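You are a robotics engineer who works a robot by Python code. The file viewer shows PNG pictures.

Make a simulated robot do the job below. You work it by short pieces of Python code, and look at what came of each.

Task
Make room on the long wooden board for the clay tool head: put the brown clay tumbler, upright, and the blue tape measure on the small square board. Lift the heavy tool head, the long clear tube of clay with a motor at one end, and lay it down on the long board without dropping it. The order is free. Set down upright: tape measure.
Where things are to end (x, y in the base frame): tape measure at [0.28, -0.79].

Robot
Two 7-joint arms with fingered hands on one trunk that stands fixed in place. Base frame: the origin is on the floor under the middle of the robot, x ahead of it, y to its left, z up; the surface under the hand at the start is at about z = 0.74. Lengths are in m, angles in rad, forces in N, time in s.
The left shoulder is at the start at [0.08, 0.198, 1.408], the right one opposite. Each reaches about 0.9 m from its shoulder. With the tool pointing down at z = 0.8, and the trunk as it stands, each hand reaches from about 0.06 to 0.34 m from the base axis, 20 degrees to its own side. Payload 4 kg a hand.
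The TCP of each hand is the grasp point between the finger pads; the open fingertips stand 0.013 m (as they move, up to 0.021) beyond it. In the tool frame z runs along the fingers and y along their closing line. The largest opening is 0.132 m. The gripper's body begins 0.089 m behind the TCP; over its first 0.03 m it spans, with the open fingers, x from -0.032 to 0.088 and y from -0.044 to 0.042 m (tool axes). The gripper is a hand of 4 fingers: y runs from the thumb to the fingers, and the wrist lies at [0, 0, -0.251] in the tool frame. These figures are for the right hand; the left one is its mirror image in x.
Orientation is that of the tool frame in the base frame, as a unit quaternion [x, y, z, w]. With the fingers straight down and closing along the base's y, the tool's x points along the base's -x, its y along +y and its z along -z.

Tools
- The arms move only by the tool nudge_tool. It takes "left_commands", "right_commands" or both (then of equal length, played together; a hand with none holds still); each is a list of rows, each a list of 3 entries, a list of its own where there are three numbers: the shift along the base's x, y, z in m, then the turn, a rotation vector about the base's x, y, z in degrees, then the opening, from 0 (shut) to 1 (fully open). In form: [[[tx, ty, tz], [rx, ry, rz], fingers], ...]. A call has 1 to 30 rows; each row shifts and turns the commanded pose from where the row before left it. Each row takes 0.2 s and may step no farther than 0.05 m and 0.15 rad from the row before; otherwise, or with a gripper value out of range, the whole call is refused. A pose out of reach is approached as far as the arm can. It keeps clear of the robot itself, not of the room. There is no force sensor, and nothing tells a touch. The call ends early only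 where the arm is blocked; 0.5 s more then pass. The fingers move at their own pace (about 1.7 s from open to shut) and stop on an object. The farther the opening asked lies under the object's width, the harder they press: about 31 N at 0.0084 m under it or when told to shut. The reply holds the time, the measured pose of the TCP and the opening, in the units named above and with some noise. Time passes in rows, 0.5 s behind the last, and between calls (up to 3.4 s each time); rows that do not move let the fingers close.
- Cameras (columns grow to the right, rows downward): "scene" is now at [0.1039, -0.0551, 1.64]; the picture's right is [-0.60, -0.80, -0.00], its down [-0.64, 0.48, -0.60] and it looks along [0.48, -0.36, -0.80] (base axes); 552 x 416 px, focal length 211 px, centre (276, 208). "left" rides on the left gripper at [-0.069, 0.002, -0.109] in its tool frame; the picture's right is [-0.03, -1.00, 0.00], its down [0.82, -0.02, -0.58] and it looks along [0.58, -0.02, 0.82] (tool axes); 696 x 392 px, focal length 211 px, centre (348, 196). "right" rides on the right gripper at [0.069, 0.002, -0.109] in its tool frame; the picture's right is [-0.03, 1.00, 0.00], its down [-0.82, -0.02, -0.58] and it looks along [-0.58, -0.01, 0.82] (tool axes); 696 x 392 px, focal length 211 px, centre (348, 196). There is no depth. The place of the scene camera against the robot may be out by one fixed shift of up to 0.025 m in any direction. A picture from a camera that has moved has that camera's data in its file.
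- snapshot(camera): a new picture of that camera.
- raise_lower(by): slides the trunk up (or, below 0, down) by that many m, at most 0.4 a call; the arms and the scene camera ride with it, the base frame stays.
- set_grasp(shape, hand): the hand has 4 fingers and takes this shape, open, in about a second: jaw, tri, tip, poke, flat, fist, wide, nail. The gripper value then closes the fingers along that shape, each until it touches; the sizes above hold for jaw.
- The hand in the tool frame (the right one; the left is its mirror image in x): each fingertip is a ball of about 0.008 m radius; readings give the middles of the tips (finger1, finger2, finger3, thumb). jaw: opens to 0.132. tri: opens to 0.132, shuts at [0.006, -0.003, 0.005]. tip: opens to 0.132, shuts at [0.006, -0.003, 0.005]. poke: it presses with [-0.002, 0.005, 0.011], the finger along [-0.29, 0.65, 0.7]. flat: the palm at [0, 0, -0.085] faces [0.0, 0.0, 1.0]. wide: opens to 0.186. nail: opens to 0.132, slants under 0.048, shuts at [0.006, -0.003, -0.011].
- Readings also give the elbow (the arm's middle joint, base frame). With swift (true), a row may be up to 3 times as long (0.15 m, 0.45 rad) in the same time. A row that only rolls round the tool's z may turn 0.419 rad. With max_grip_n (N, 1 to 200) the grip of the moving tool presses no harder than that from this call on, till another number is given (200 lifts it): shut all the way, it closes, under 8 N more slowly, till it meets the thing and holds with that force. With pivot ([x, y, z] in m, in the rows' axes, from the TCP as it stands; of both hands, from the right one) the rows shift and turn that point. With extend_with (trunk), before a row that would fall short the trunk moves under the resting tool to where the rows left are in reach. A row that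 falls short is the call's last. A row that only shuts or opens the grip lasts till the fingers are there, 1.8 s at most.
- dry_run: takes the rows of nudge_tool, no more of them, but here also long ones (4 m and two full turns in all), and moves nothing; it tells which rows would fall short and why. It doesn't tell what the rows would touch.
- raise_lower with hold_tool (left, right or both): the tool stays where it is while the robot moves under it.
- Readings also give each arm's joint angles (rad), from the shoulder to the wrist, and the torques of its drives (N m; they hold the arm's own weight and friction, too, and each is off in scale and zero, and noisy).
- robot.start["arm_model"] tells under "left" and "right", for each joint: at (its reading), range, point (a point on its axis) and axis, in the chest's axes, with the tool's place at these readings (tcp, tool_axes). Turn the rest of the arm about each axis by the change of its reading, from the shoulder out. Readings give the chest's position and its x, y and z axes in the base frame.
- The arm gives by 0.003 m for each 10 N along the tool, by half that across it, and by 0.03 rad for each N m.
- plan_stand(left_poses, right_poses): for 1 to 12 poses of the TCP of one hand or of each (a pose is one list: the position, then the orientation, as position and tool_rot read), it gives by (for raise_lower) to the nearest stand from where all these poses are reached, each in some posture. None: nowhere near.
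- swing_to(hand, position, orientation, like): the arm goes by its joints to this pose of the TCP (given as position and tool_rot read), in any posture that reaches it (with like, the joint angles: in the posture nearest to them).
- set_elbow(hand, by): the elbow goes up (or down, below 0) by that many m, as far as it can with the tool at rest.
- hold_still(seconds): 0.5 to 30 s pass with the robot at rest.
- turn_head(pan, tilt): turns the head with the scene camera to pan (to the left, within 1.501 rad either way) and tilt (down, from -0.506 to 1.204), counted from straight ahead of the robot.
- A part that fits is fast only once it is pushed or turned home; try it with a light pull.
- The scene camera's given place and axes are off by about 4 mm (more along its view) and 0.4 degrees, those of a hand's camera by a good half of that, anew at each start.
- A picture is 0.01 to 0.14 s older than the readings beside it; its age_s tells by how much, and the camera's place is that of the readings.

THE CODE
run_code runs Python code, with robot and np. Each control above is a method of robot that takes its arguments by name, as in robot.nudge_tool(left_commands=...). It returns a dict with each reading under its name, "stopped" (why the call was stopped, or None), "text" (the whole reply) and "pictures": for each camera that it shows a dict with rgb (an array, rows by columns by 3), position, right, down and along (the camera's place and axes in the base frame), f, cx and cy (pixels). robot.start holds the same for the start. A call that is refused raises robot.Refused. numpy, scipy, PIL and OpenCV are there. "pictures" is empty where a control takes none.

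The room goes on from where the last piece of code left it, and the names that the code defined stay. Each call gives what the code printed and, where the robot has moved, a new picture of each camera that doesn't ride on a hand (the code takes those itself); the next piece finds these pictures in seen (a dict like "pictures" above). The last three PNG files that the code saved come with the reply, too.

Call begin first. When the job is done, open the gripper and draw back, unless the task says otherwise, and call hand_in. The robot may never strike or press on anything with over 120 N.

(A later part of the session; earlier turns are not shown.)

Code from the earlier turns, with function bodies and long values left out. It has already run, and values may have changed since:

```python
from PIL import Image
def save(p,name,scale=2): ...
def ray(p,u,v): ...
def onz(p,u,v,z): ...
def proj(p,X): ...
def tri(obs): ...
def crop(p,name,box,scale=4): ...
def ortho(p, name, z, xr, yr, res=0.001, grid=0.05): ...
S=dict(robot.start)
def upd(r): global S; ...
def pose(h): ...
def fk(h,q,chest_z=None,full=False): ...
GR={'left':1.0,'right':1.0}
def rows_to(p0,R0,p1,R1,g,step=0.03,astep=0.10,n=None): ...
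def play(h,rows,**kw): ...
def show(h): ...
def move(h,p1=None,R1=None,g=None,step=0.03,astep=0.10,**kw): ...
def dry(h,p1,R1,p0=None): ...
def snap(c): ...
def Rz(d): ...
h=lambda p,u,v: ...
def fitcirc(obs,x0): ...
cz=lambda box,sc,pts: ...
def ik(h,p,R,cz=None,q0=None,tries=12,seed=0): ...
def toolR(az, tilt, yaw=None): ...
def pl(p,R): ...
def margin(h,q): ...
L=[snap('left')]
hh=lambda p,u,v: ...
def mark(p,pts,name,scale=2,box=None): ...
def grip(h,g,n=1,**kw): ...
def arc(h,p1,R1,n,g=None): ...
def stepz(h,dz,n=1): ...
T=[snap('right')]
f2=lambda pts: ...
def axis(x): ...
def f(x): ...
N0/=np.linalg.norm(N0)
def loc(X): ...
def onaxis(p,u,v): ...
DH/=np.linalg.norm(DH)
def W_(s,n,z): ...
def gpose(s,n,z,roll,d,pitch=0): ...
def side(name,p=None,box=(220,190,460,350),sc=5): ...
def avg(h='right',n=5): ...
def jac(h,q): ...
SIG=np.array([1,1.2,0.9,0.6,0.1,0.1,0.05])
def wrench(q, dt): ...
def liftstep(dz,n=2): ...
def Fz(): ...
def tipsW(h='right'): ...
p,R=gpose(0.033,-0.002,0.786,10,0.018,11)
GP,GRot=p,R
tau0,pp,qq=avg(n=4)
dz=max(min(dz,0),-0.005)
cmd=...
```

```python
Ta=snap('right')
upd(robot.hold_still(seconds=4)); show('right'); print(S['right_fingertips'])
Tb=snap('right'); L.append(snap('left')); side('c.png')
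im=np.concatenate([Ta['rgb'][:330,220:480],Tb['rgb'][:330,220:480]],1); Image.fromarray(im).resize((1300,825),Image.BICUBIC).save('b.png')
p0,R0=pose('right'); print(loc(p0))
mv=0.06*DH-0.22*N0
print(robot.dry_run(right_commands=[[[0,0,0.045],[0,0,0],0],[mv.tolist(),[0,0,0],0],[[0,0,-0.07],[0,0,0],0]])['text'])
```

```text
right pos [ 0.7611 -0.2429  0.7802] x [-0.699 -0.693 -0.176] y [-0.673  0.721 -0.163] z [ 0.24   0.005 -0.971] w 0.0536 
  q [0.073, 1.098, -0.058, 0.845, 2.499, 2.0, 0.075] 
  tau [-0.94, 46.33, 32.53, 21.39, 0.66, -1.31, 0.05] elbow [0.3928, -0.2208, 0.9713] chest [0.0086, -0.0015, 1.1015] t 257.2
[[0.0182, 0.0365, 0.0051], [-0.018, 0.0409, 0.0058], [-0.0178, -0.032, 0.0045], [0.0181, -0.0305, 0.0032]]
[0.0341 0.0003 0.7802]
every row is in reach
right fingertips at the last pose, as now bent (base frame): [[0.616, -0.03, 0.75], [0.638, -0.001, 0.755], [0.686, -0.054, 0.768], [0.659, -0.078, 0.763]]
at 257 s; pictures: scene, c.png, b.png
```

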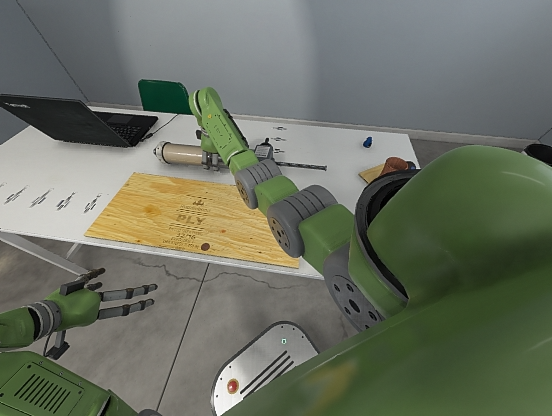

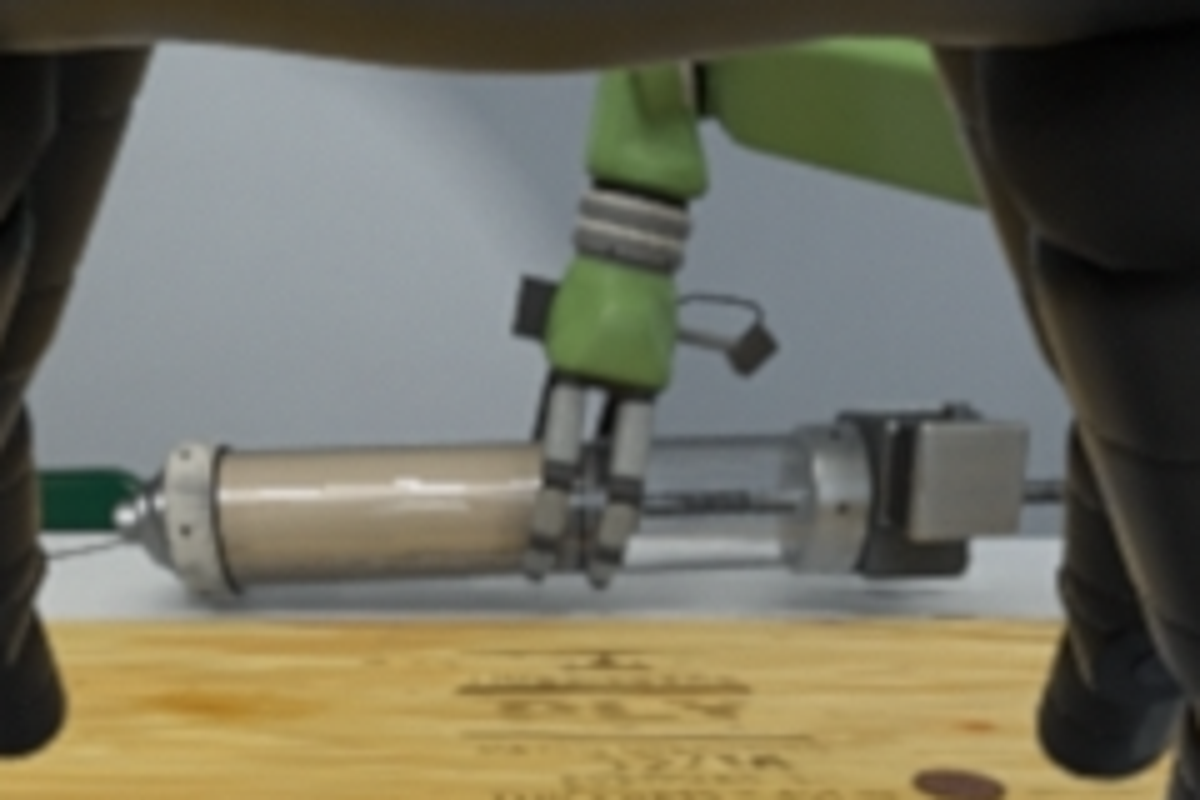

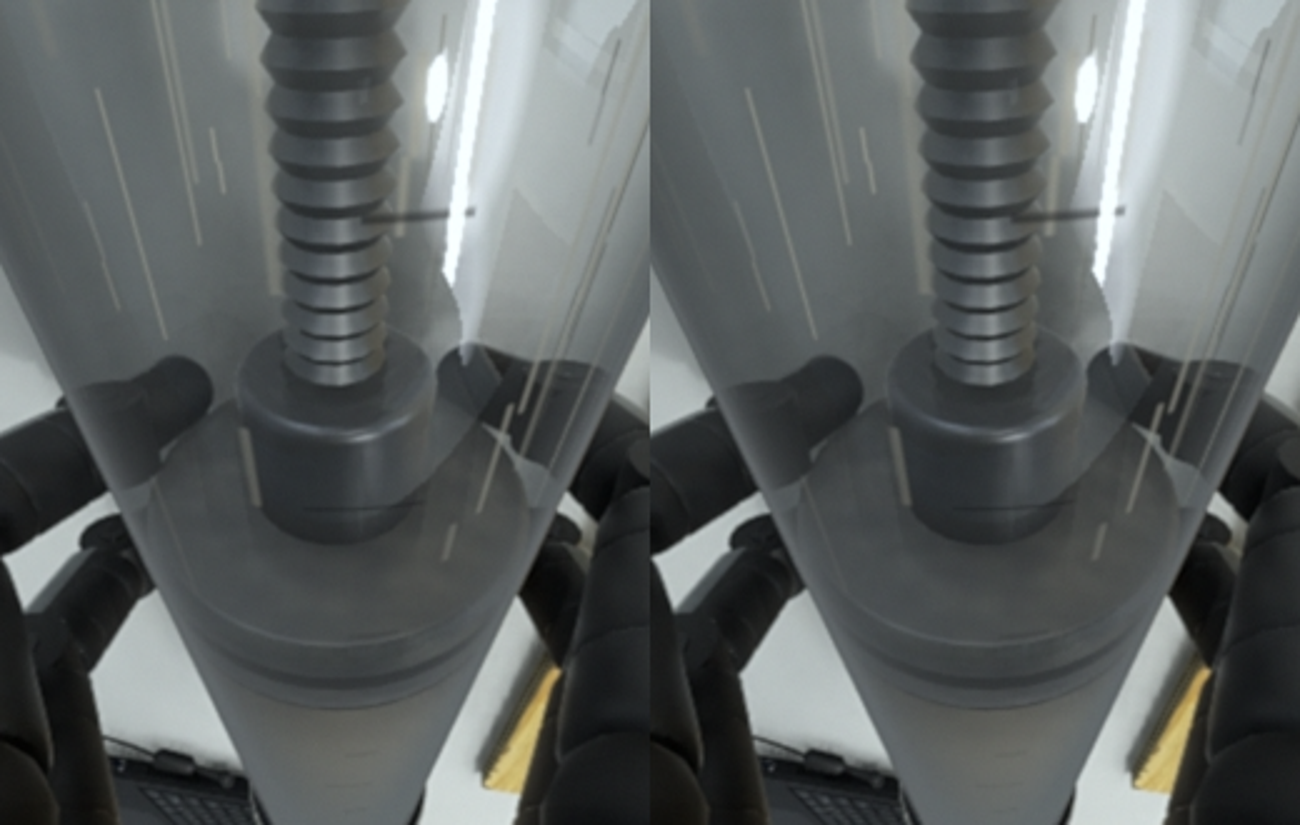

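```python
def smooth(dp,rv,n,g=0):
    t=np.linspace(0,1,n+1); s=np.diff(3*t*t-2*t**3)
    return [[(np.array(dp)*k).tolist(),(np.array(rv)*k).tolist(),g] for k in s]
play('right',smooth([0,0,0.045],N0*1.5,14)); show('right'); print(S['right_fingertips'])
t,p,q=avg(n=2); print(wrench(q,t-tau0))
T.append(snap('right')); save(T[-1],'b.png')
L.append(snap('left')); side('c.png')
```

```text
right pos [ 0.7633 -0.2428  0.8262] x [-0.696 -0.688 -0.205] y [-0.67   0.725 -0.161] z [ 0.259  0.025 -0.966] w 0.0536 
  q [0.082, 1.108, 0.005, 0.873, 2.452, 2.133, 0.002] 
  tau [-1.35, 46.69, 32.18, 20.69, 0.87, -1.14, 0.06] elbow [0.395, -0.2234, 0.9849] chest [0.0086, -0.0016, 1.1015] t 260.4
[[0.0182, 0.0365, 0.0051], [-0.018, 0.0409, 0.0058], [-0.0183, -0.0333, 0.0048], [0.0181, -0.0305, 0.0032]]
('F 39.5  Mn 0.04 Md 0.47  ds 0.001 dn -0.012', array([-0.14, -0.36, -0.51,  0.54,  0.01,  0.01, -0.01]))
at 261 s; pictures: scene, b.png, c.png
```

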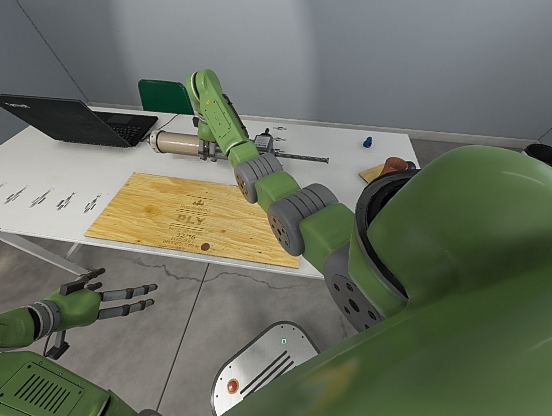

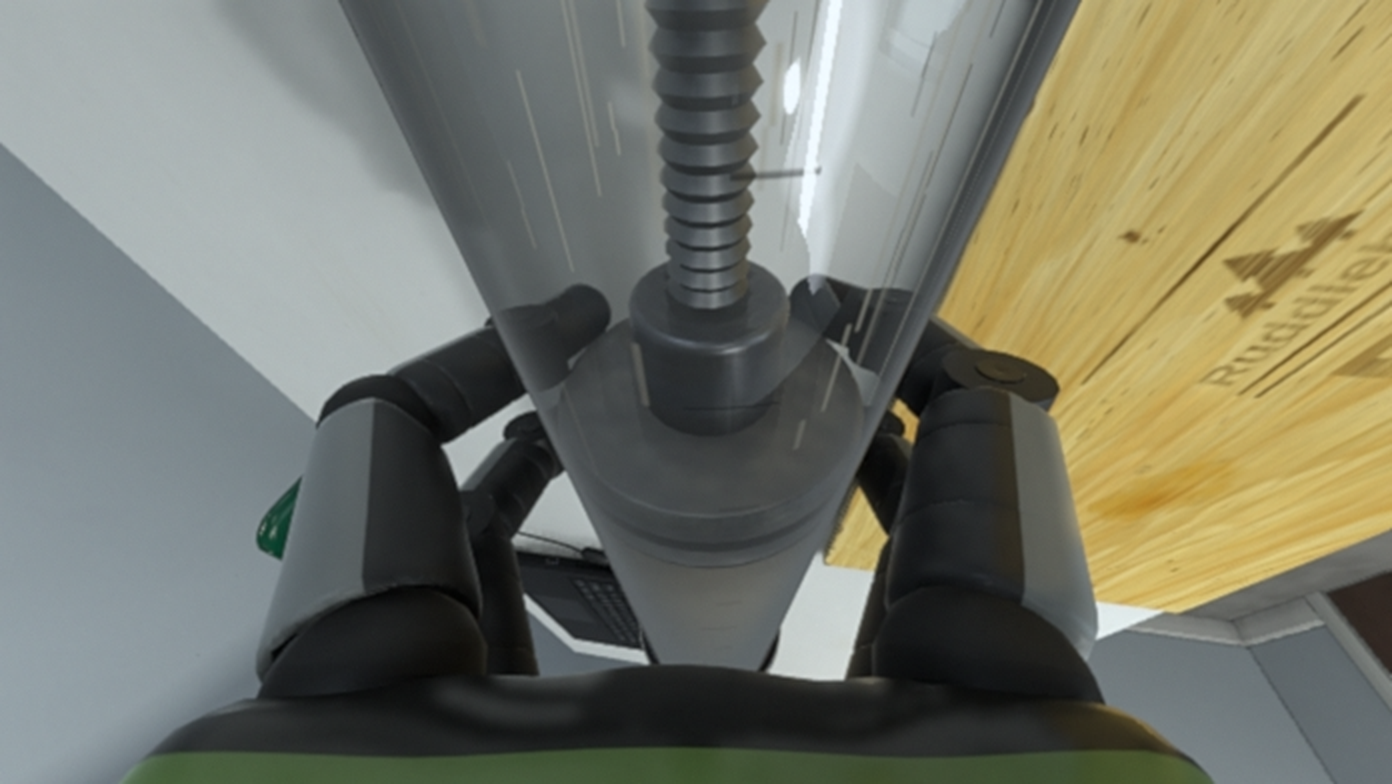

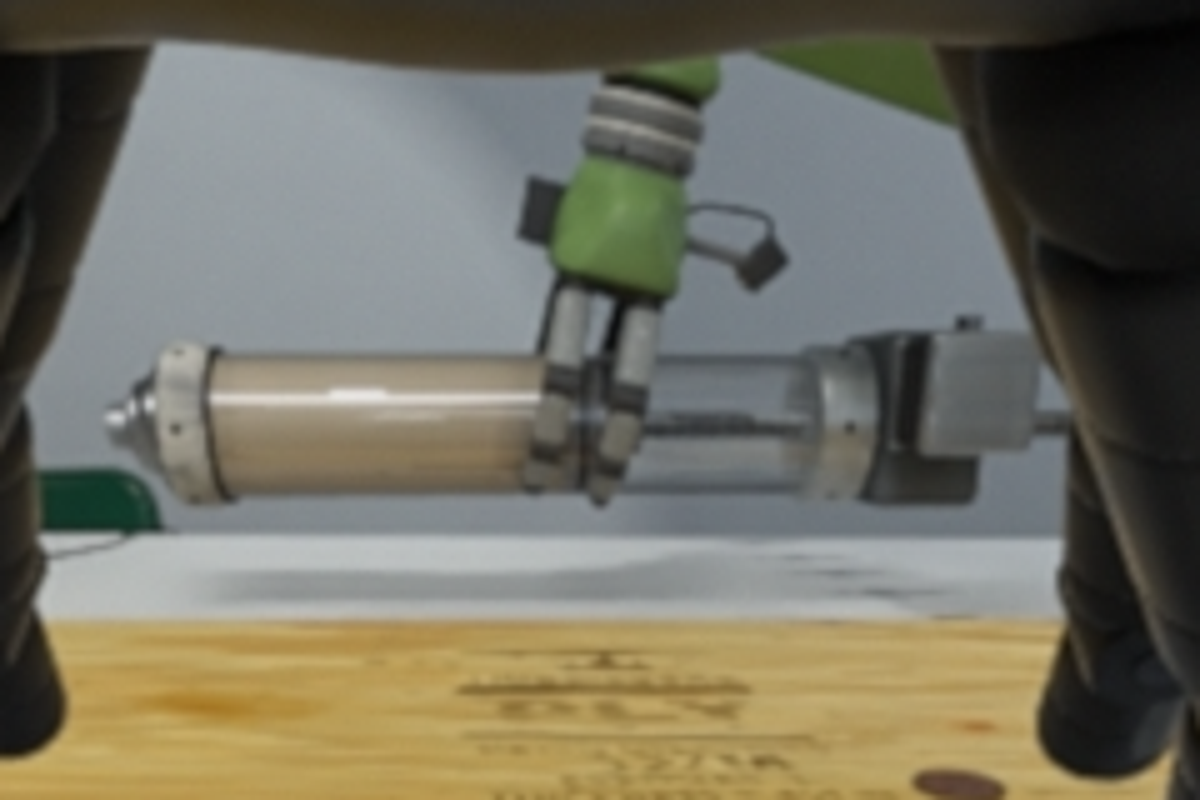

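```python
p0,R0=pose('right'); q0=np.array(S['right_joint angles'])
def segd(a,b,x):
    t=np.clip((x-a)@(b-a)/((b-a)@(b-a)),0,1); return np.linalg.norm(a+t*(b-a)-x)
for czz in [1.10,1.18,1.25]:
  q=q0
  for fr in [0,0.25,0.5,0.75,1.0]:
    d=fr*(0.054*DH-0.222*N0)
    e,q=ik('right',p0+d,R0,czz,q0=q,tries=1)
    _,_,pts=fk('right',q,czz,full=True)
    corners=[W_(s,n,0.895)+d for s in(-0.19,-0.13) for n in(-0.095,-0.04,0.035)]
    dm=min(min(segd(pts[i],pts[i+1],c) for i in (2,3,4)) for c in corners)
    e2,_=ik('right',p0+d-[0,0,0.055],R0,czz,q0=q,tries=1)
    print(czz,fr,round(e,3),round(e2,3),q.round(2),'elbow',pts[3].round(3),'dist',round(dm,3))
```

```text
1.1 0 0.0 0.0 [ 0.08  1.13 -0.01  0.85  2.47  2.11  0.01] elbow [ 0.404 -0.225  0.985] dist 0.126
1.1 0.25 0.0 0.0 [ 0.    0.93  0.16  1.01  2.33  2.3  -0.03] elbow [ 0.386 -0.199  0.95 ] dist 0.101
1.1 0.5 0.0 0.0 [-0.08  0.77  0.32  1.08  2.21  2.43 -0.04] elbow [ 0.367 -0.174  0.929] dist 0.082
1.1 0.75 0.0 0.0 [-0.18  0.65  0.43  1.13  2.11  2.53 -0.03] elbow [ 0.348 -0.15   0.916] dist 0.067
1.1 1.0 0.0 0.0 [-0.28  0.56  0.52  1.16  2.01  2.61 -0.01] elbow [ 0.329 -0.126  0.908] dist 0.051
1.18 0 0.0 0.0 [ 0.08  1.09 -0.09  0.8   2.6   1.85  0.14] elbow [ 0.394 -0.224  1.037] dist 0.153
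1.18 0.25 0.0 0.0 [0.   0.89 0.01 1.03 2.48 2.05 0.12] elbow [ 0.37  -0.199  0.996] dist 0.127
1.18 0.5 0.0 0.0 [-0.08  0.76  0.08  1.18  2.38  2.18  0.13] elbow [ 0.349 -0.176  0.97 ] dist 0.108
1.18 0.75 0.0 0.0 [-0.18  0.66  0.13  1.28  2.29  2.28  0.15] elbow [ 0.33  -0.153  0.953] dist 0.091
1.18 1.0 0.0 0.0 [-0.28  0.59  0.17  1.35  2.21  2.35  0.19] elbow [ 0.312 -0.132  0.942] dist 0.073
1.25 0 0.0 0.009 [ 0.08  1.13 -0.17  0.61  2.74  1.55  0.26] elbow [ 0.395 -0.224  1.108] dist 0.182
1.25 0.25 0.0 0.0 [ 0.    0.88 -0.06  0.93  2.61  1.79  0.25] elbow [ 0.362 -0.199  1.052] dist 0.156
1.25 0.5 0.0 0.0 [-0.08  0.73  0.01  1.1   2.53  1.91  0.27] elbow [ 0.337 -0.177  1.023] dist 0.138
1.25 0.75 0.0 0.0 [-0.18  0.63  0.05  1.22  2.45  2.    0.32] elbow [ 0.315 -0.156  1.005] dist 0.121
1.25 1.0 0.0 0.0 [-0.28  0.56  0.07  1.31  2.39  2.07  0.38] elbow [ 0.295 -0.136  0.992] dist 0.105
at 261 s; pictures: none, as the robot has not moved
```

```python
TOT=0.054*DH-0.222*N0
for czz,frs in [(1.17,[0,0.3]),(1.26,[0.3,0.65]),(1.33,[0.65,1.0])]:
  q=q0
  for fr in frs:
    d=fr*TOT
    e,q=ik('right',p0+d,R0,czz,q0=q,tries=1)
    _,_,pts=fk('right',q,czz,full=True)
    corners=[W_(s,n,0.895)+d for s in(-0.19,-0.13) for n in(-0.095,-0.04,0.035)]
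    dm=min(min(segd(pts[i],pts[i+1],c) for i in (2,3,4)) for c in corners)
    e2,q2=ik('right',p0+d-[0,0,0.07],R0,czz,q0=q,tries=1)
    print(czz,fr,round(e,3),round(e2,3),q.round(2),q2.round(2),'elbow',pts[3].round(3),'dist',round(dm,3))
r=upd(robot.raise_lower(by=0.07,hold_tool='both')); show('right'); print(S['right_fingertips'])
play('right',smooth(0.3*TOT,[0,0,0],12)); show('right'); print(S['right_fingertips'])
T.append(snap('right')); save(T[-1],'b.png')
L.append(snap('left')); side('c.png',box=(160,170,520,350),sc=4)
```

```text
1.17 0 0.0 0.0 [ 0.08  1.09 -0.08  0.81  2.58  1.89  0.12] [ 0.08  1.12 -0.17  0.66  2.71  1.6   0.24] elbow [ 0.395 -0.224  1.03 ] dist 0.149
1.17 0.3 0.0 0.0 [-0.01  0.87  0.03  1.07  2.44  2.11  0.1 ] [-0.01  0.85 -0.05  1.    2.57  1.86  0.23] elbow [ 0.368 -0.194  0.983] dist 0.119
1.26 0.3 0.0 0.0 [-0.01  0.86 -0.09  0.97  2.61  1.78  0.27] [-0.01  0.94 -0.18  0.74  2.75  1.45  0.4 ] elbow [ 0.356 -0.194  1.053] dist 0.156
1.26 0.65 0.0 0.0 [-0.14  0.68  0.    1.18  2.5   1.93  0.32] [-0.14  0.7  -0.07  1.02  2.63  1.64  0.45] elbow [ 0.322 -0.164  1.019] dist 0.133
1.33 0.65 0.0 0.0 [-0.14  0.72 -0.12  1.05  2.63  1.65  0.45] [-0.14  0.84 -0.21  0.74  2.77  1.28  0.59] elbow [ 0.318 -0.165  1.083] dist 0.166
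1.33 1.0 0.0 0.0 [-0.28  0.6  -0.09  1.2   2.55  1.75  0.55] [-0.28  0.68 -0.18  0.97  2.68  1.43  0.69] elbow [ 0.286 -0.139  1.061] dist 0.15
right pos [ 0.7628 -0.2424  0.8259] x [-0.696 -0.688 -0.205] y [-0.67   0.725 -0.161] z [ 0.259  0.025 -0.966] w 0.0535 
  q [0.082, 1.014, 0.054, 0.789, 2.56, 1.936, 0.105] 
  tau [-1.04, 45.58, 32.09, 21.51, 0.95, -1.37, 0.08] elbow [0.3853, -0.2232, 1.0244] chest [0.0104, -0.002, 1.1625] t 264.3
[[0.0182, 0.0365, 0.0051], [-0.018, 0.0409, 0.0058], [-0.0183, -0.0333, 0.0048], [0.0181, -0.0305, 0.0032]]
right pos [ 0.7262 -0.186   0.8273] x [-0.695 -0.69  -0.203] y [-0.671  0.724 -0.161] z [ 0.257  0.024 -0.966] w 0.0534 
  q [-0.014, 0.796, 0.19, 1.007, 2.423, 2.138, 0.087] 
  tau [-1.02, 42.98, 31.84, 21.44, 0.55, -1.28, 0.0] elbow [0.3579, -0.1939, 0.9819] chest [0.0105, -0.0011, 1.1642] t 267.1
[[0.0182, 0.0365, 0.0051], [-0.018, 0.0409, 0.0058], [-0.0183, -0.0333, 0.0048], [0.0181, -0.0305, 0.0032]]
at 267 s; pictures: scene, b.png, c.png
```

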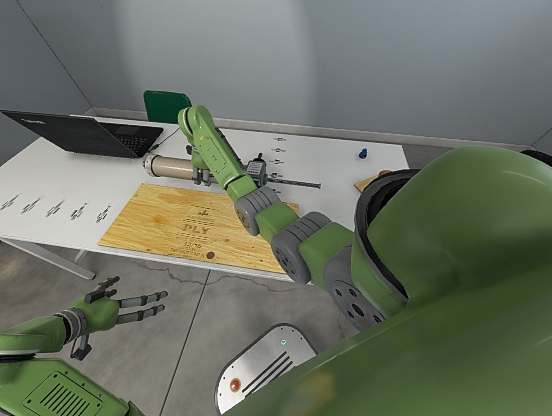

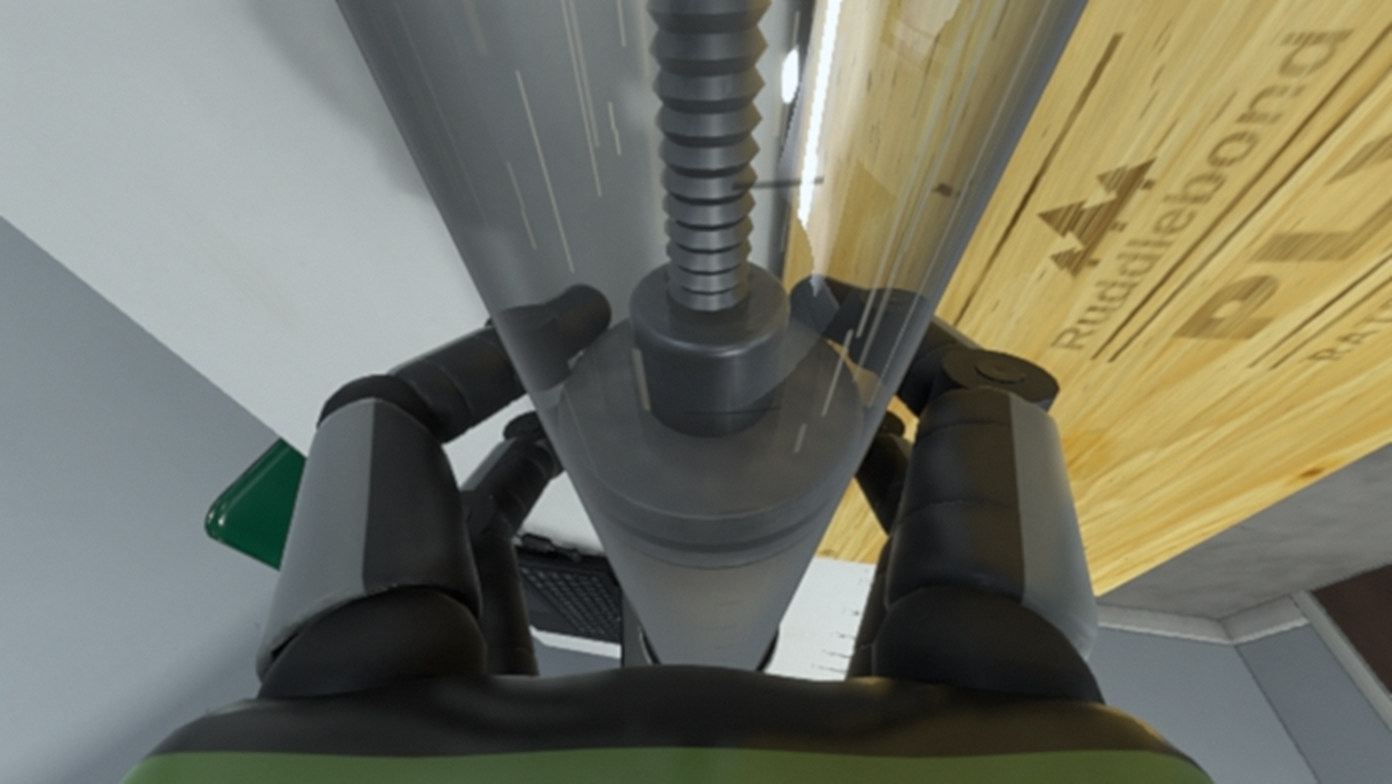

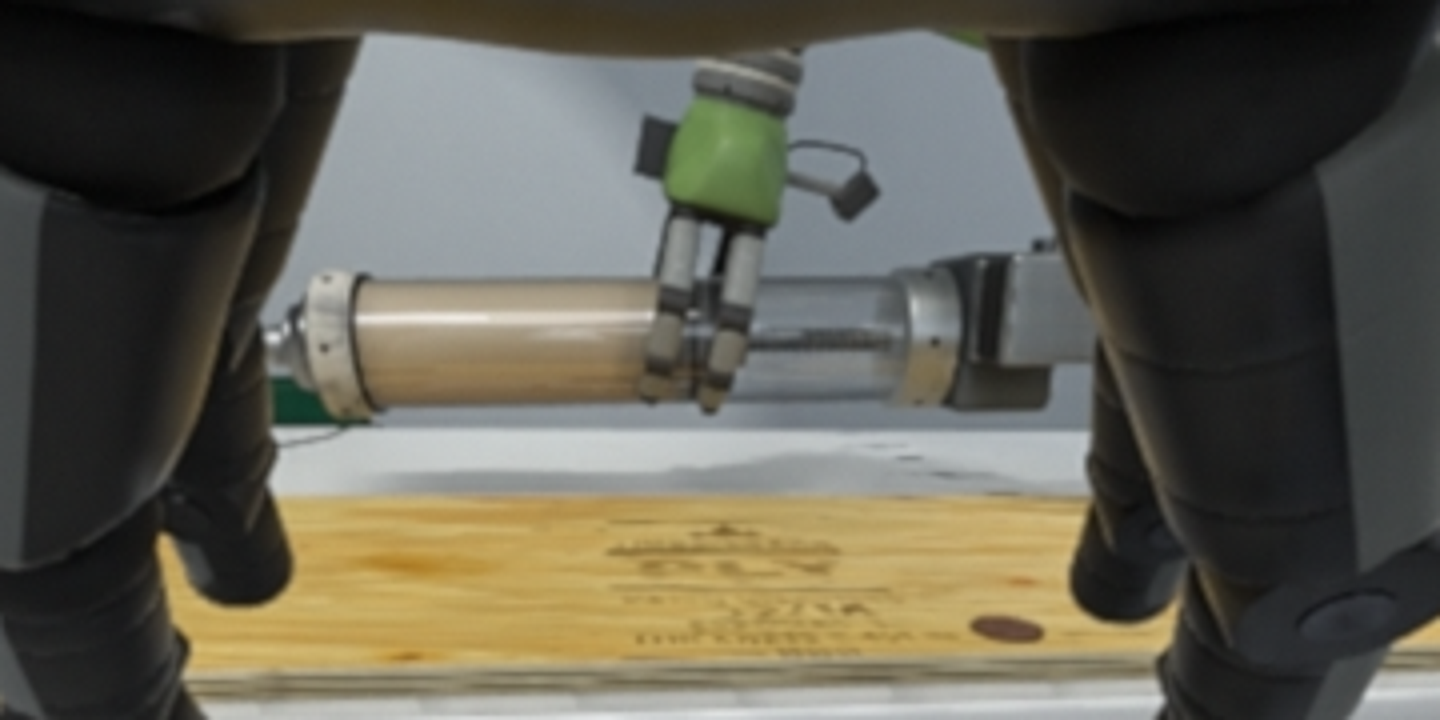

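```python
r=upd(robot.raise_lower(by=0.10,hold_tool='both')); show('right'); print(S['right_fingertips'])
play('right',smooth(0.35*TOT,[0,0,0],14)); show('right'); print(S['right_fingertips'])
T.append(snap('right')); save(T[-1],'b.png')
L.append(snap('left')); side('c.png',box=(160,170,520,350),sc=4)
```

```text
right pos [ 0.726  -0.1856  0.8271] x [-0.696 -0.688 -0.204] y [-0.67   0.725 -0.159] z [ 0.257  0.026 -0.966] w 0.0534 
  q [-0.014, 0.733, 0.271, 0.915, 2.489, 2.021, 0.152] 
  tau [-0.84, 43.02, 32.65, 21.87, 0.69, -1.59, 0.12] elbow [0.3546, -0.1945, 1.0065] chest [0.009, -0.0009, 1.1903] t 268.4
[[0.0182, 0.0365, 0.0051], [-0.018, 0.0409, 0.0058], [-0.0177, -0.0316, 0.0053], [0.0181, -0.0305, 0.0032]]
right pos [ 0.6858 -0.1154  0.8348] x [-0.696 -0.688 -0.205] y [-0.67   0.725 -0.161] z [ 0.259  0.025 -0.966] w 0.0534 
  q [-0.143, 0.564, 0.391, 1.07, 2.361, 2.182, 0.18] 
  tau [-0.53, 40.3, 31.88, 20.9, 0.24, -1.51, 0.04] elbow [0.3278, -0.1614, 0.9819] chest [0.0081, 0.0005, 1.1897] t 272.2
[[0.0182, 0.0365, 0.0051], [-0.018, 0.0409, 0.0058], [-0.0176, -0.0331, 0.0048], [0.0181, -0.0305, 0.0032]]
at 272 s; pictures: scene, b.png, c.png
```

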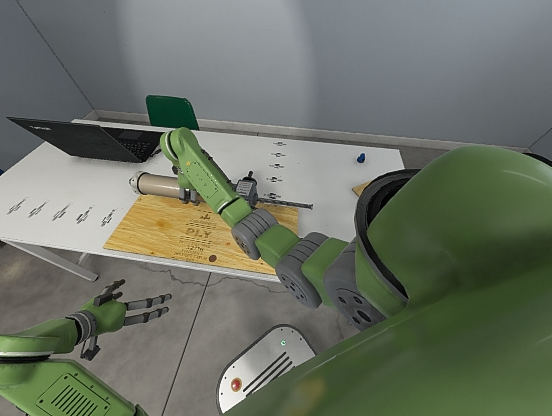

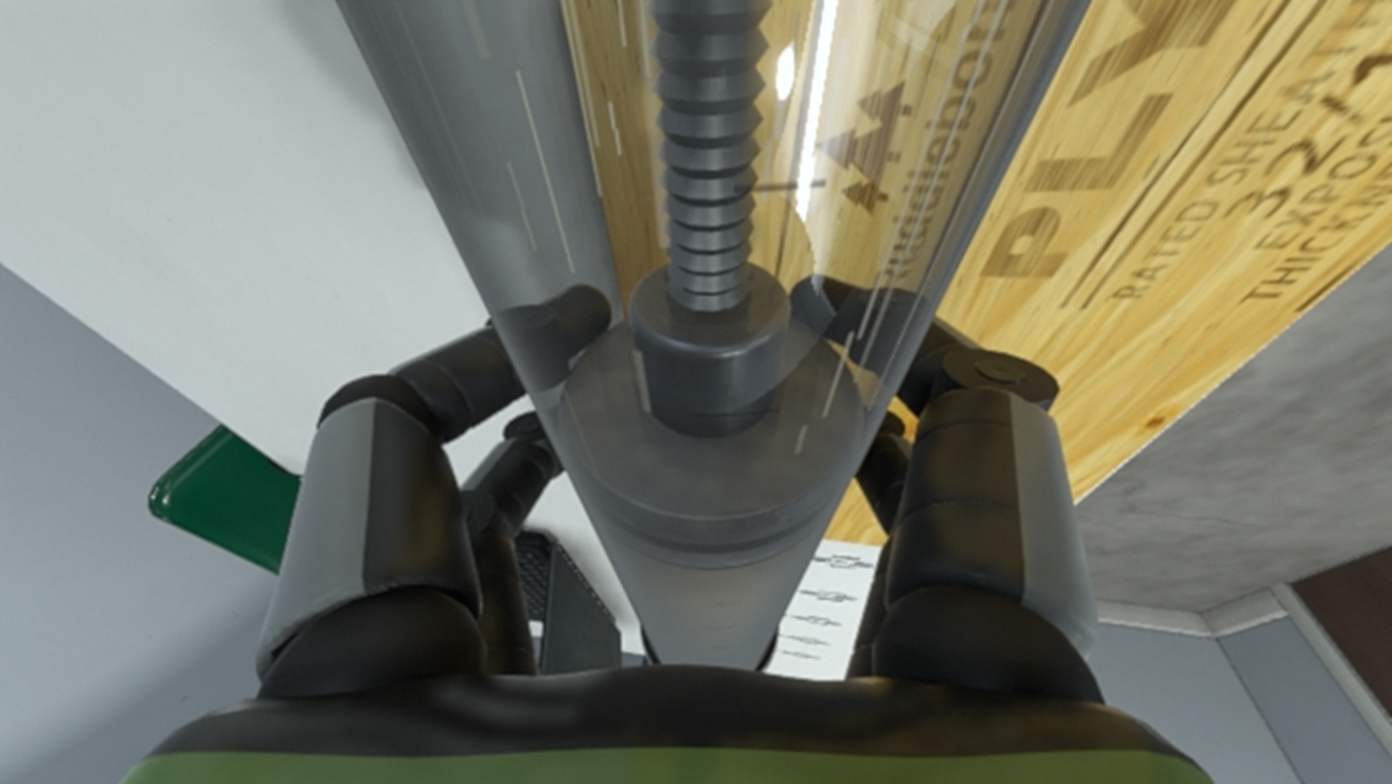

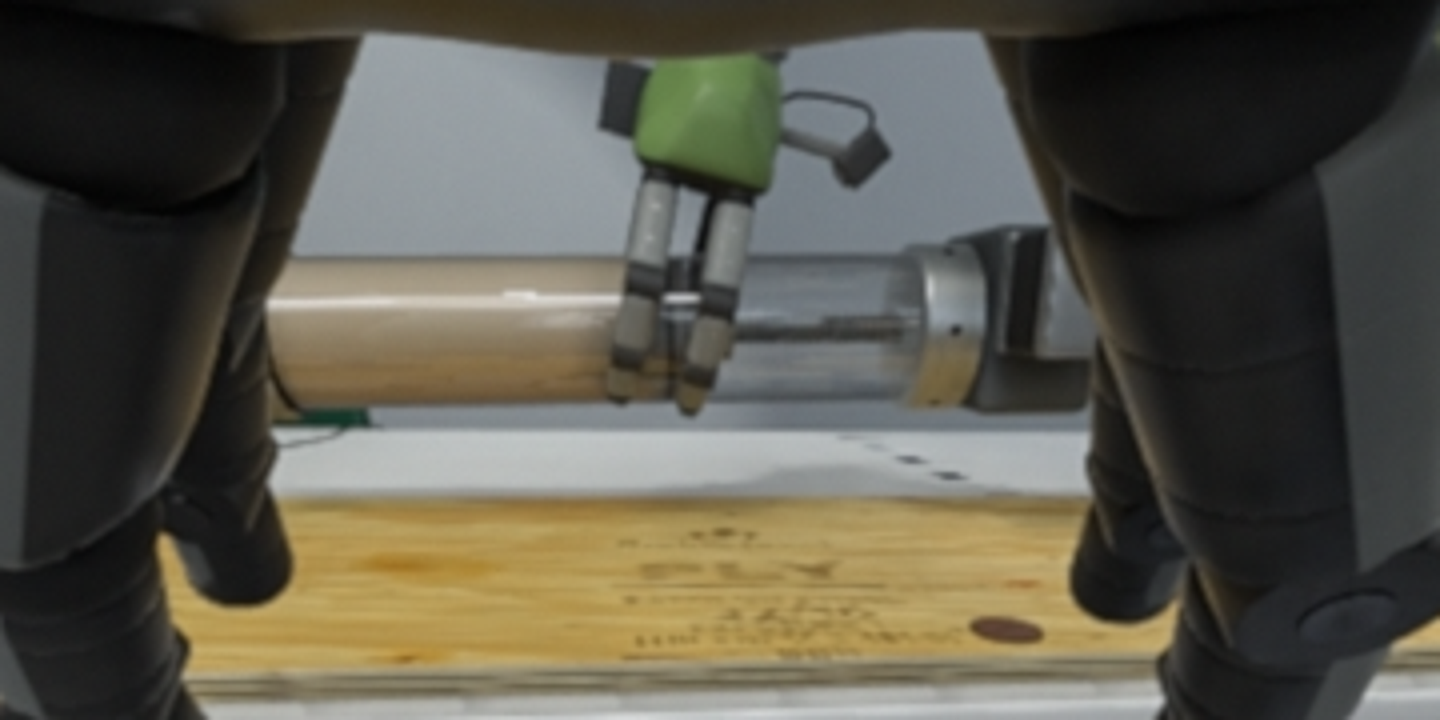

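```python
print([l for l in r['text'].split('\n') if not l.startswith(('left_','right_'))]); show('left')
r=upd(robot.raise_lower(by=0.11,hold_tool='right')); show('right'); print(S['right_fingertips']); show('left')
T.append(snap('right')); save(T[-1],'b.png')
```

```text
['clock: 268.4', 'left hand out of reach, approached as far as the arm can: row 1', 'trunk travel left (down, up): [-0.609, 0.231]', 'chest position: [0.009, -0.0009, 1.1903]', 'chest axes: [[1.0, 0.0, -0.0084], [0.0, 1.0, 0.0013], [0.0084, -0.0013, 1.0]]', 'head pan, tilt: [-0.641, 0.927]']
left pos [0.4422 0.1591 0.8086] x [ 0.505 -0.637  0.583] y [-0.785 -0.619  0.003] z [ 0.359 -0.459 -0.812] w 0.1319 
  q [0.286, -0.323, 0.461, 2.047, 2.862, 2.367, -0.232] 
  tau [0.49, 4.69, 9.12, 6.48, 0.34, 0.01, -0.05] elbow [0.0851, 0.1974, 0.8716] chest [0.0081, 0.0005, 1.1897] t 272.2
right pos [ 0.686  -0.1152  0.8348] x [-0.695 -0.689 -0.206] y [-0.669  0.725 -0.164] z [ 0.262  0.024 -0.965] w 0.0533 
  q [-0.143, 0.541, 0.244, 0.97, 2.569, 1.791, 0.393] 
  tau [-0.91, 39.75, 31.11, 21.72, 0.29, -1.68, -0.03] elbow [0.3091, -0.1659, 1.06] chest [0.0099, 0.0, 1.2981] t 274.7
[[0.0182, 0.0365, 0.0051], [-0.018, 0.0409, 0.0058], [-0.0176, -0.0331, 0.0048], [0.0181, -0.0305, 0.0032]]
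left pos [0.4425 0.1584 0.9182] x [ 0.505 -0.637  0.583] y [-0.785 -0.619  0.003] z [ 0.359 -0.459 -0.812] w 0.1319 
  q [0.288, -0.349, 0.508, 2.023, 2.866, 2.36, -0.232] 
  tau [0.18, 4.08, 9.56, 6.78, 0.3, 0.04, -0.02] elbow [0.0866, 0.1989, 0.9805] chest [0.0099, 0.0, 1.2981] t 274.7
at 275 s; pictures: scene, b.png
```

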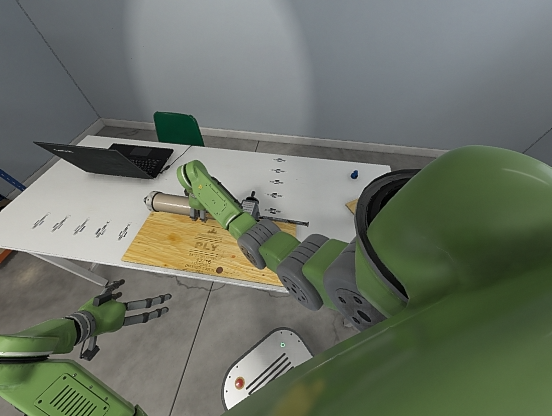

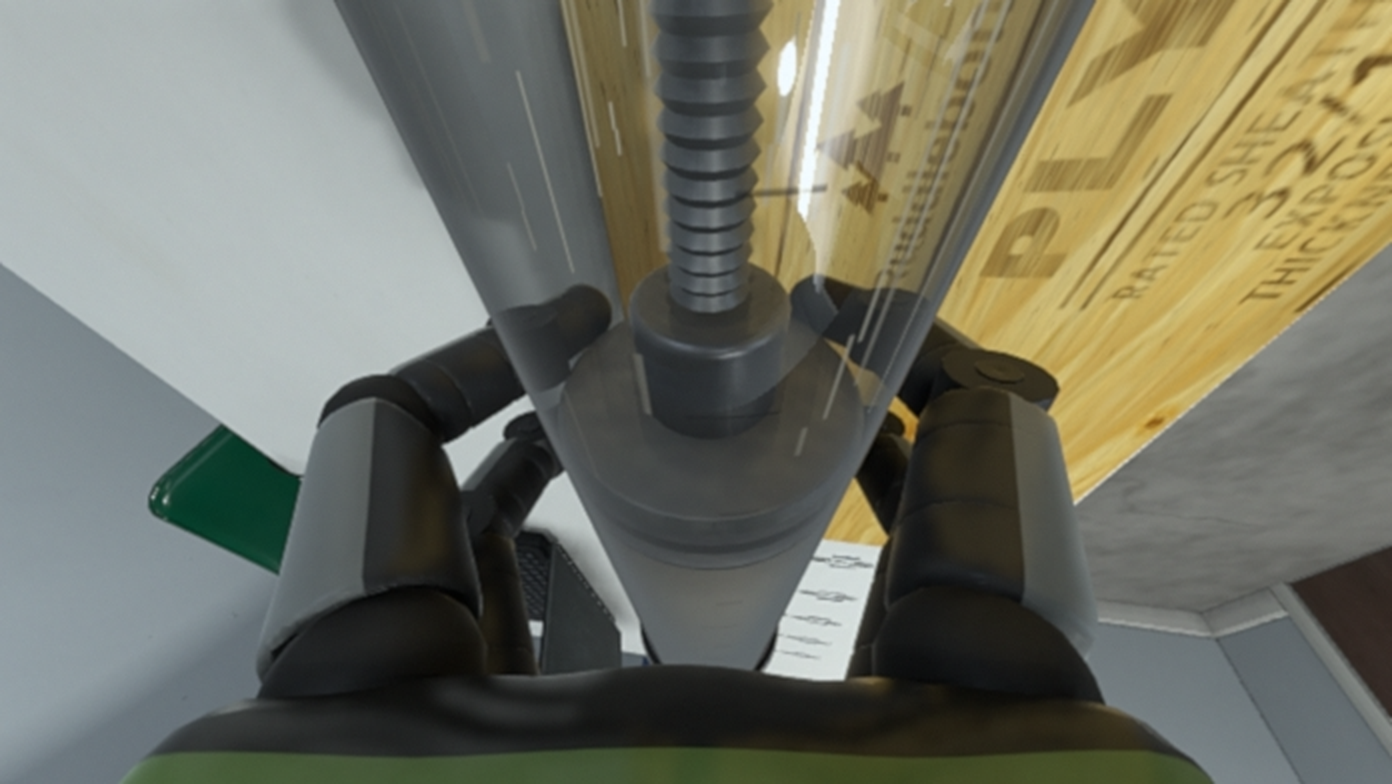

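```python
p0,R0=pose('right'); print(loc(p0))
d=W_(0.089,-0.219,0.825)-p0; print(d)
print(robot.dry_run(right_commands=[[d.tolist(),[0,0,0],0],[[0,0,-0.075],[0,0,0],0]])['text'])
play('right',smooth(d,[0,0,0],14)); show('right'); print(S['right_fingertips'])
play('right',smooth([0,0,-0.025],[0,0,0],8)); show('right'); print(loc(S['right_position']))
T.append(snap('right')); save(T[-1],'a.png')
L.append(snap('left')); side('c.png',box=(0,130,696,350),sc=2)
SC=snap('scene'); crop(SC,'b.png',(110,160,330,310),6)
```

```text
[ 0.0697 -0.1433  0.8348]
[-0.0399  0.067  -0.0098]
every row is in reach
right fingertips at the last pose, as now bent (base frame): [[0.611, -0.034, 0.735], [0.633, -0.006, 0.741], [0.682, -0.059, 0.754], [0.655, -0.082, 0.748]]
right pos [ 0.6457 -0.0488  0.8245] x [-0.696 -0.689 -0.204] y [-0.669  0.725 -0.163] z [ 0.26   0.023 -0.965] w 0.0531 
  q [-0.283, 0.429, 0.283, 1.072, 2.51, 1.838, 0.506] 
  tau [-0.91, 38.06, 30.71, 21.61, 0.02, -2.13, 0.08] elbow [0.2795, -0.14, 1.0445] chest [0.01, 0.001, 1.2991] t 278.3
[[0.0182, 0.0365, 0.0051], [-0.018, 0.0409, 0.0058], [-0.0176, -0.0331, 0.0048], [0.0181, -0.0305, 0.0032]]
right pos [ 0.6465 -0.0492  0.7993] x [-0.695 -0.69  -0.204] y [-0.671  0.723 -0.163] z [ 0.26   0.023 -0.965] w 0.0531 
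  q [-0.283, 0.449, 0.232, 1.033, 2.553, 1.738, 0.555] 
  tau [-1.36, 37.45, 30.54, 22.02, -0.12, -1.99, 0.03] elbow [0.2759, -0.1391, 1.0381] chest [0.0101, 0.0009, 1.2991] t 280.5
[ 0.0884 -0.218   0.7993]
at 280 s; pictures: scene, a.png, c.png, b.png
```

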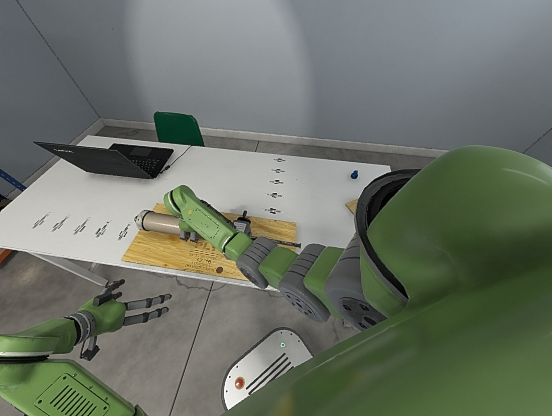

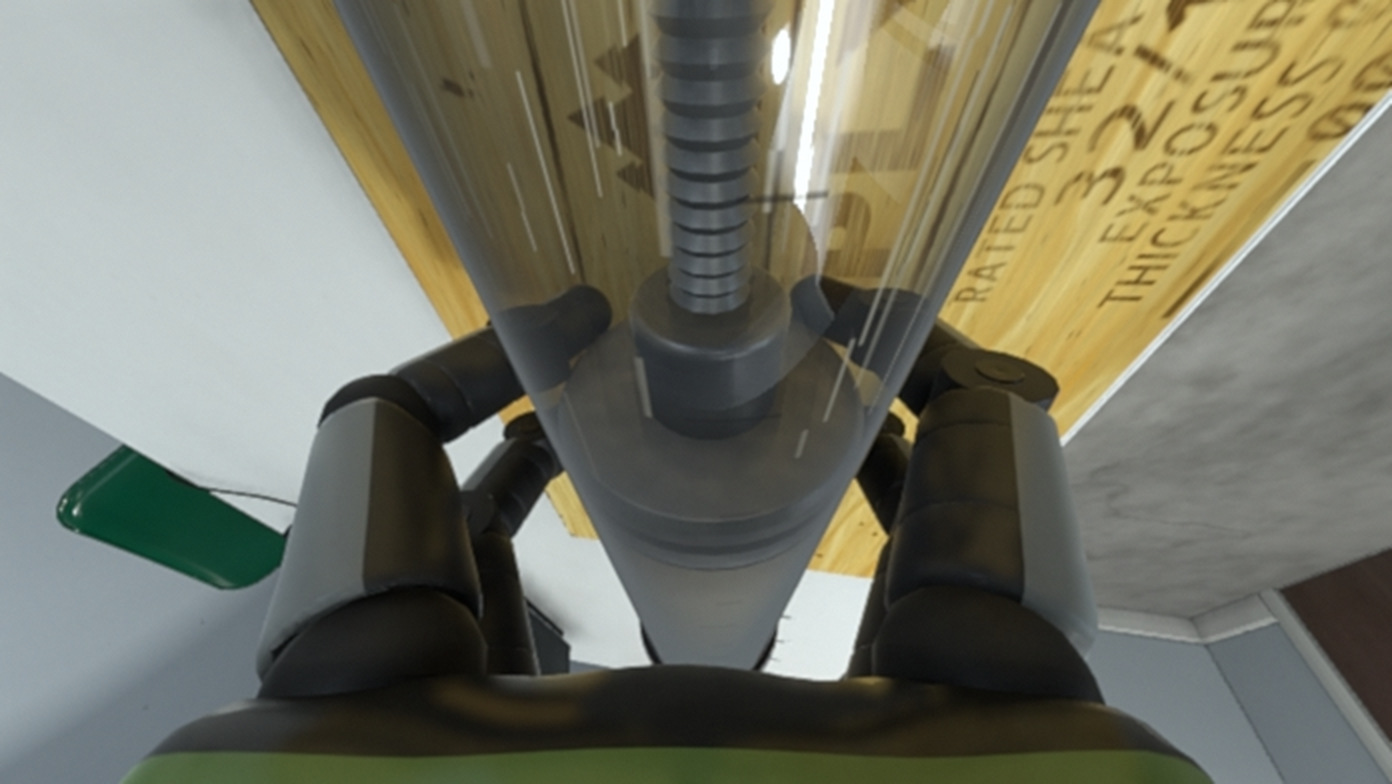

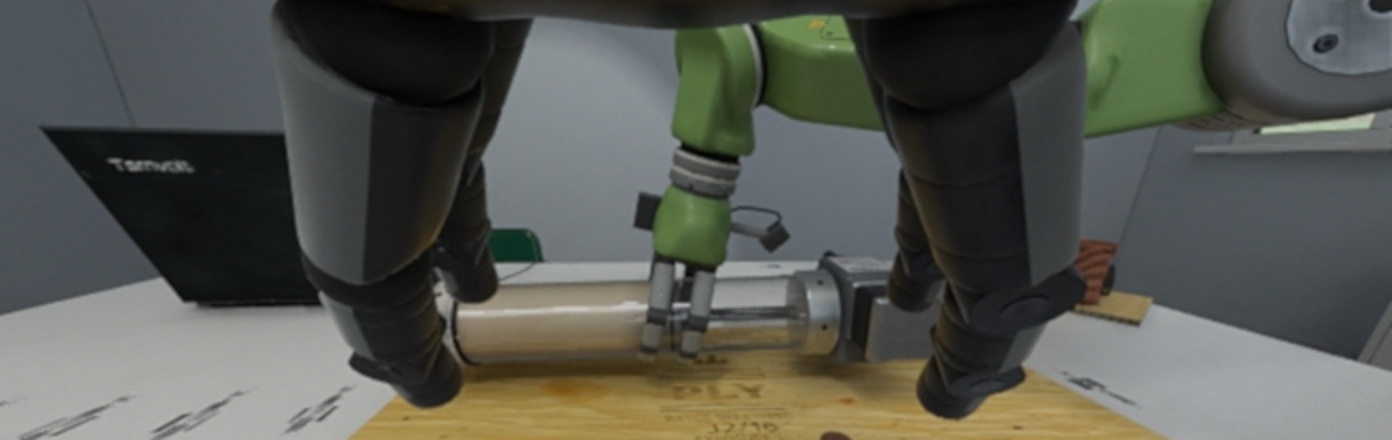

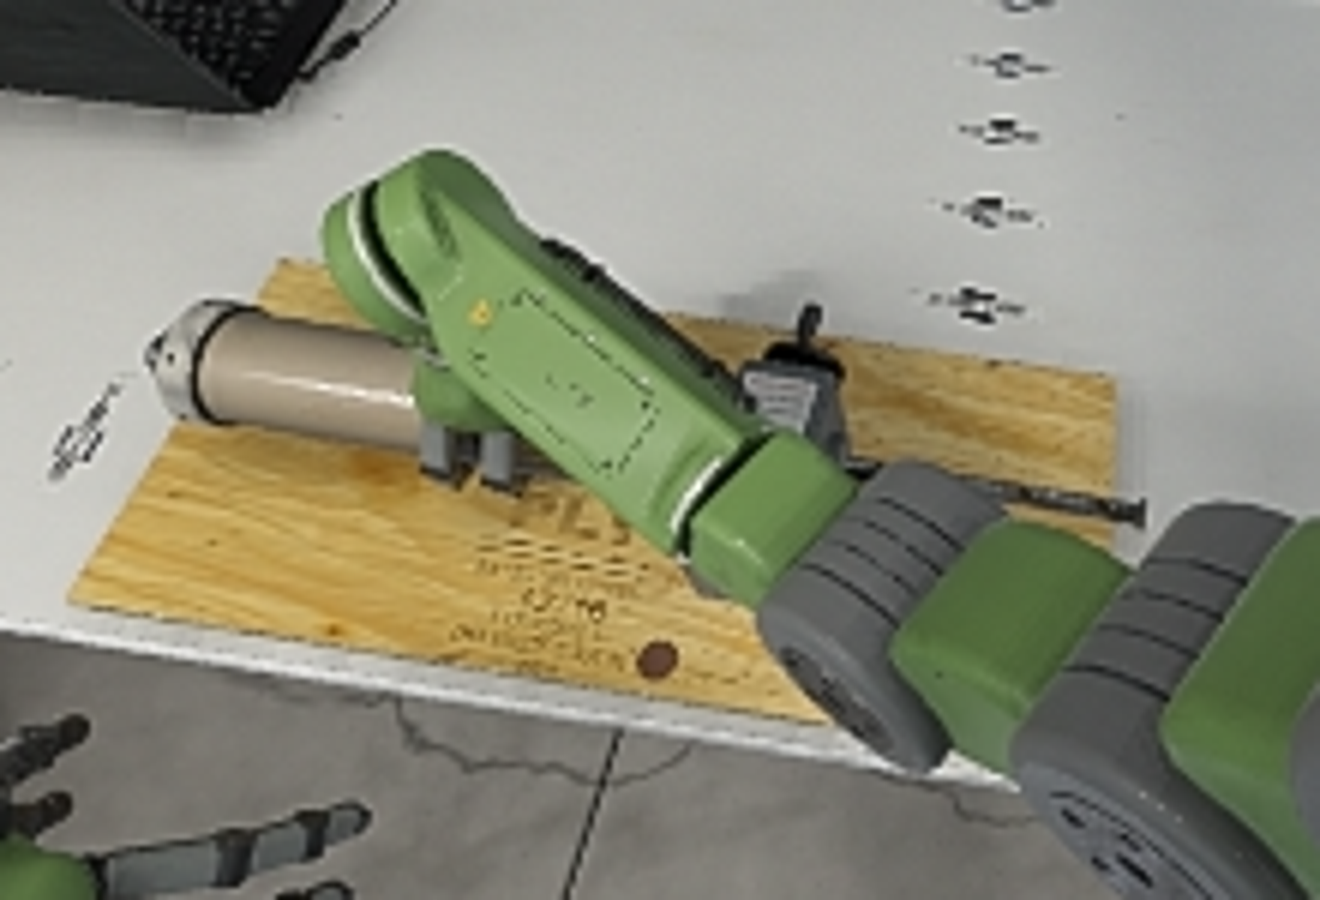

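```python
c6=lambda u,v:(110+u/6-.5,160+v/6-.5)
for nm,uv,z in [('nozzle',(146,352),0.817),('cap mid',(200,362),0.817),('rod end',(1142,511),0.83),('knob',(812,310),0.86),('board FL',(281,259),.752),('board NL',(68,602),.752),('board FR',(1116,373),.752),('coin',(657,660),.752)]:
    print(nm,loc(onz(SC,*c6(*uv),z)))
```

```text
nozzle [ 0.343  -0.2074  0.817 ]
cap mid [ 0.303  -0.2093  0.817 ]
rod end [-0.3307 -0.229   0.83  ]
knob [-0.1048 -0.1334  0.86  ]
board FL [ 0.3462 -0.0759  0.752 ]
board NL [ 0.3455 -0.3598  0.752 ]
board FR [-0.3056 -0.0807  0.752 ]
coin [-0.0412 -0.3387  0.752 ]
at 280 s; pictures: none, as the robot has not moved
```

```python
play('right',smooth(0.004*DH+[0,0,-0.010],[0,0,1.5],8)); show('right')
tA,_,qA=avg(n=3)
def dF():
    J=jac('right',S['right_joint angles']); B=np.zeros((6,3));B[2,0]=1;B[3:,1]=N0;B[3:,2]=DH
    A=J.T@B; return np.linalg.lstsq(A/SIG[:,None],(np.array(S['right_joint torques'])-tA)/SIG,rcond=None)[0]
zA=S['right_position'][2]; cmd=0
for i in range(16):
    play('right',[[[0,0,-0.001],[0,0,0],0]]*3); cmd-=0.003
    upd(robot.hold_still(seconds=0.5))
    x=dF(); print(round(cmd,3),S['right_position'],S['right_width'],x.round(2))
    if x[0]<-24: break
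T.append(snap('right')); save(T[-1],'a.png')
L.append(snap('left')); side('c.png',box=(200,130,500,300),sc=4)
```

```text
right pos [ 0.6494 -0.0452  0.789 ] x [-0.68  -0.704 -0.205] y [-0.684  0.71  -0.168] z [ 0.264  0.026 -0.964] w 0.0531 
  q [-0.286, 0.468, 0.208, 1.004, 2.578, 1.689, 0.56] 
  tau [-0.73, 37.54, 30.82, 22.24, -0.02, -2.08, 0.0] elbow [0.2808, -0.1389, 1.0408] chest [0.0102, 0.0011, 1.2991] t 282.3
-0.003 [0.6487, -0.045, 0.7863] 0.0531 [-0.04 -0.07 -0.02]
-0.006 [0.649, -0.0449, 0.7835] 0.0531 [ 0.17 -0.07  0.03]
-0.009 [0.6486, -0.0448, 0.7817] 0.0528 [-0.62 -0.02 -0.04]
-0.012 [0.6497, -0.0452, 0.777] 0.0528 [-1.08 -0.09  0.08]
-0.015 [0.6493, -0.0454, 0.7758] 0.0528 [-3.22 -0.07 -0.03]
-0.018 [0.6494, -0.0453, 0.7754] 0.0528 [-7.98  0.4  -0.22]
-0.021 [0.649, -0.0434, 0.7759] 0.0528 [-12.59   0.79  -0.15]
-0.024 [0.6491, -0.0434, 0.7758] 0.0528 [-15.92   1.25  -0.71]
-0.027 [0.6491, -0.0431, 0.7756] 0.0527 [-20.43   1.5   -0.58]
-0.03 [0.6507, -0.0446, 0.7769] 0.0527 [-25.13   1.6   -0.96]
at 298 s; pictures: scene, a.png, c.png
```

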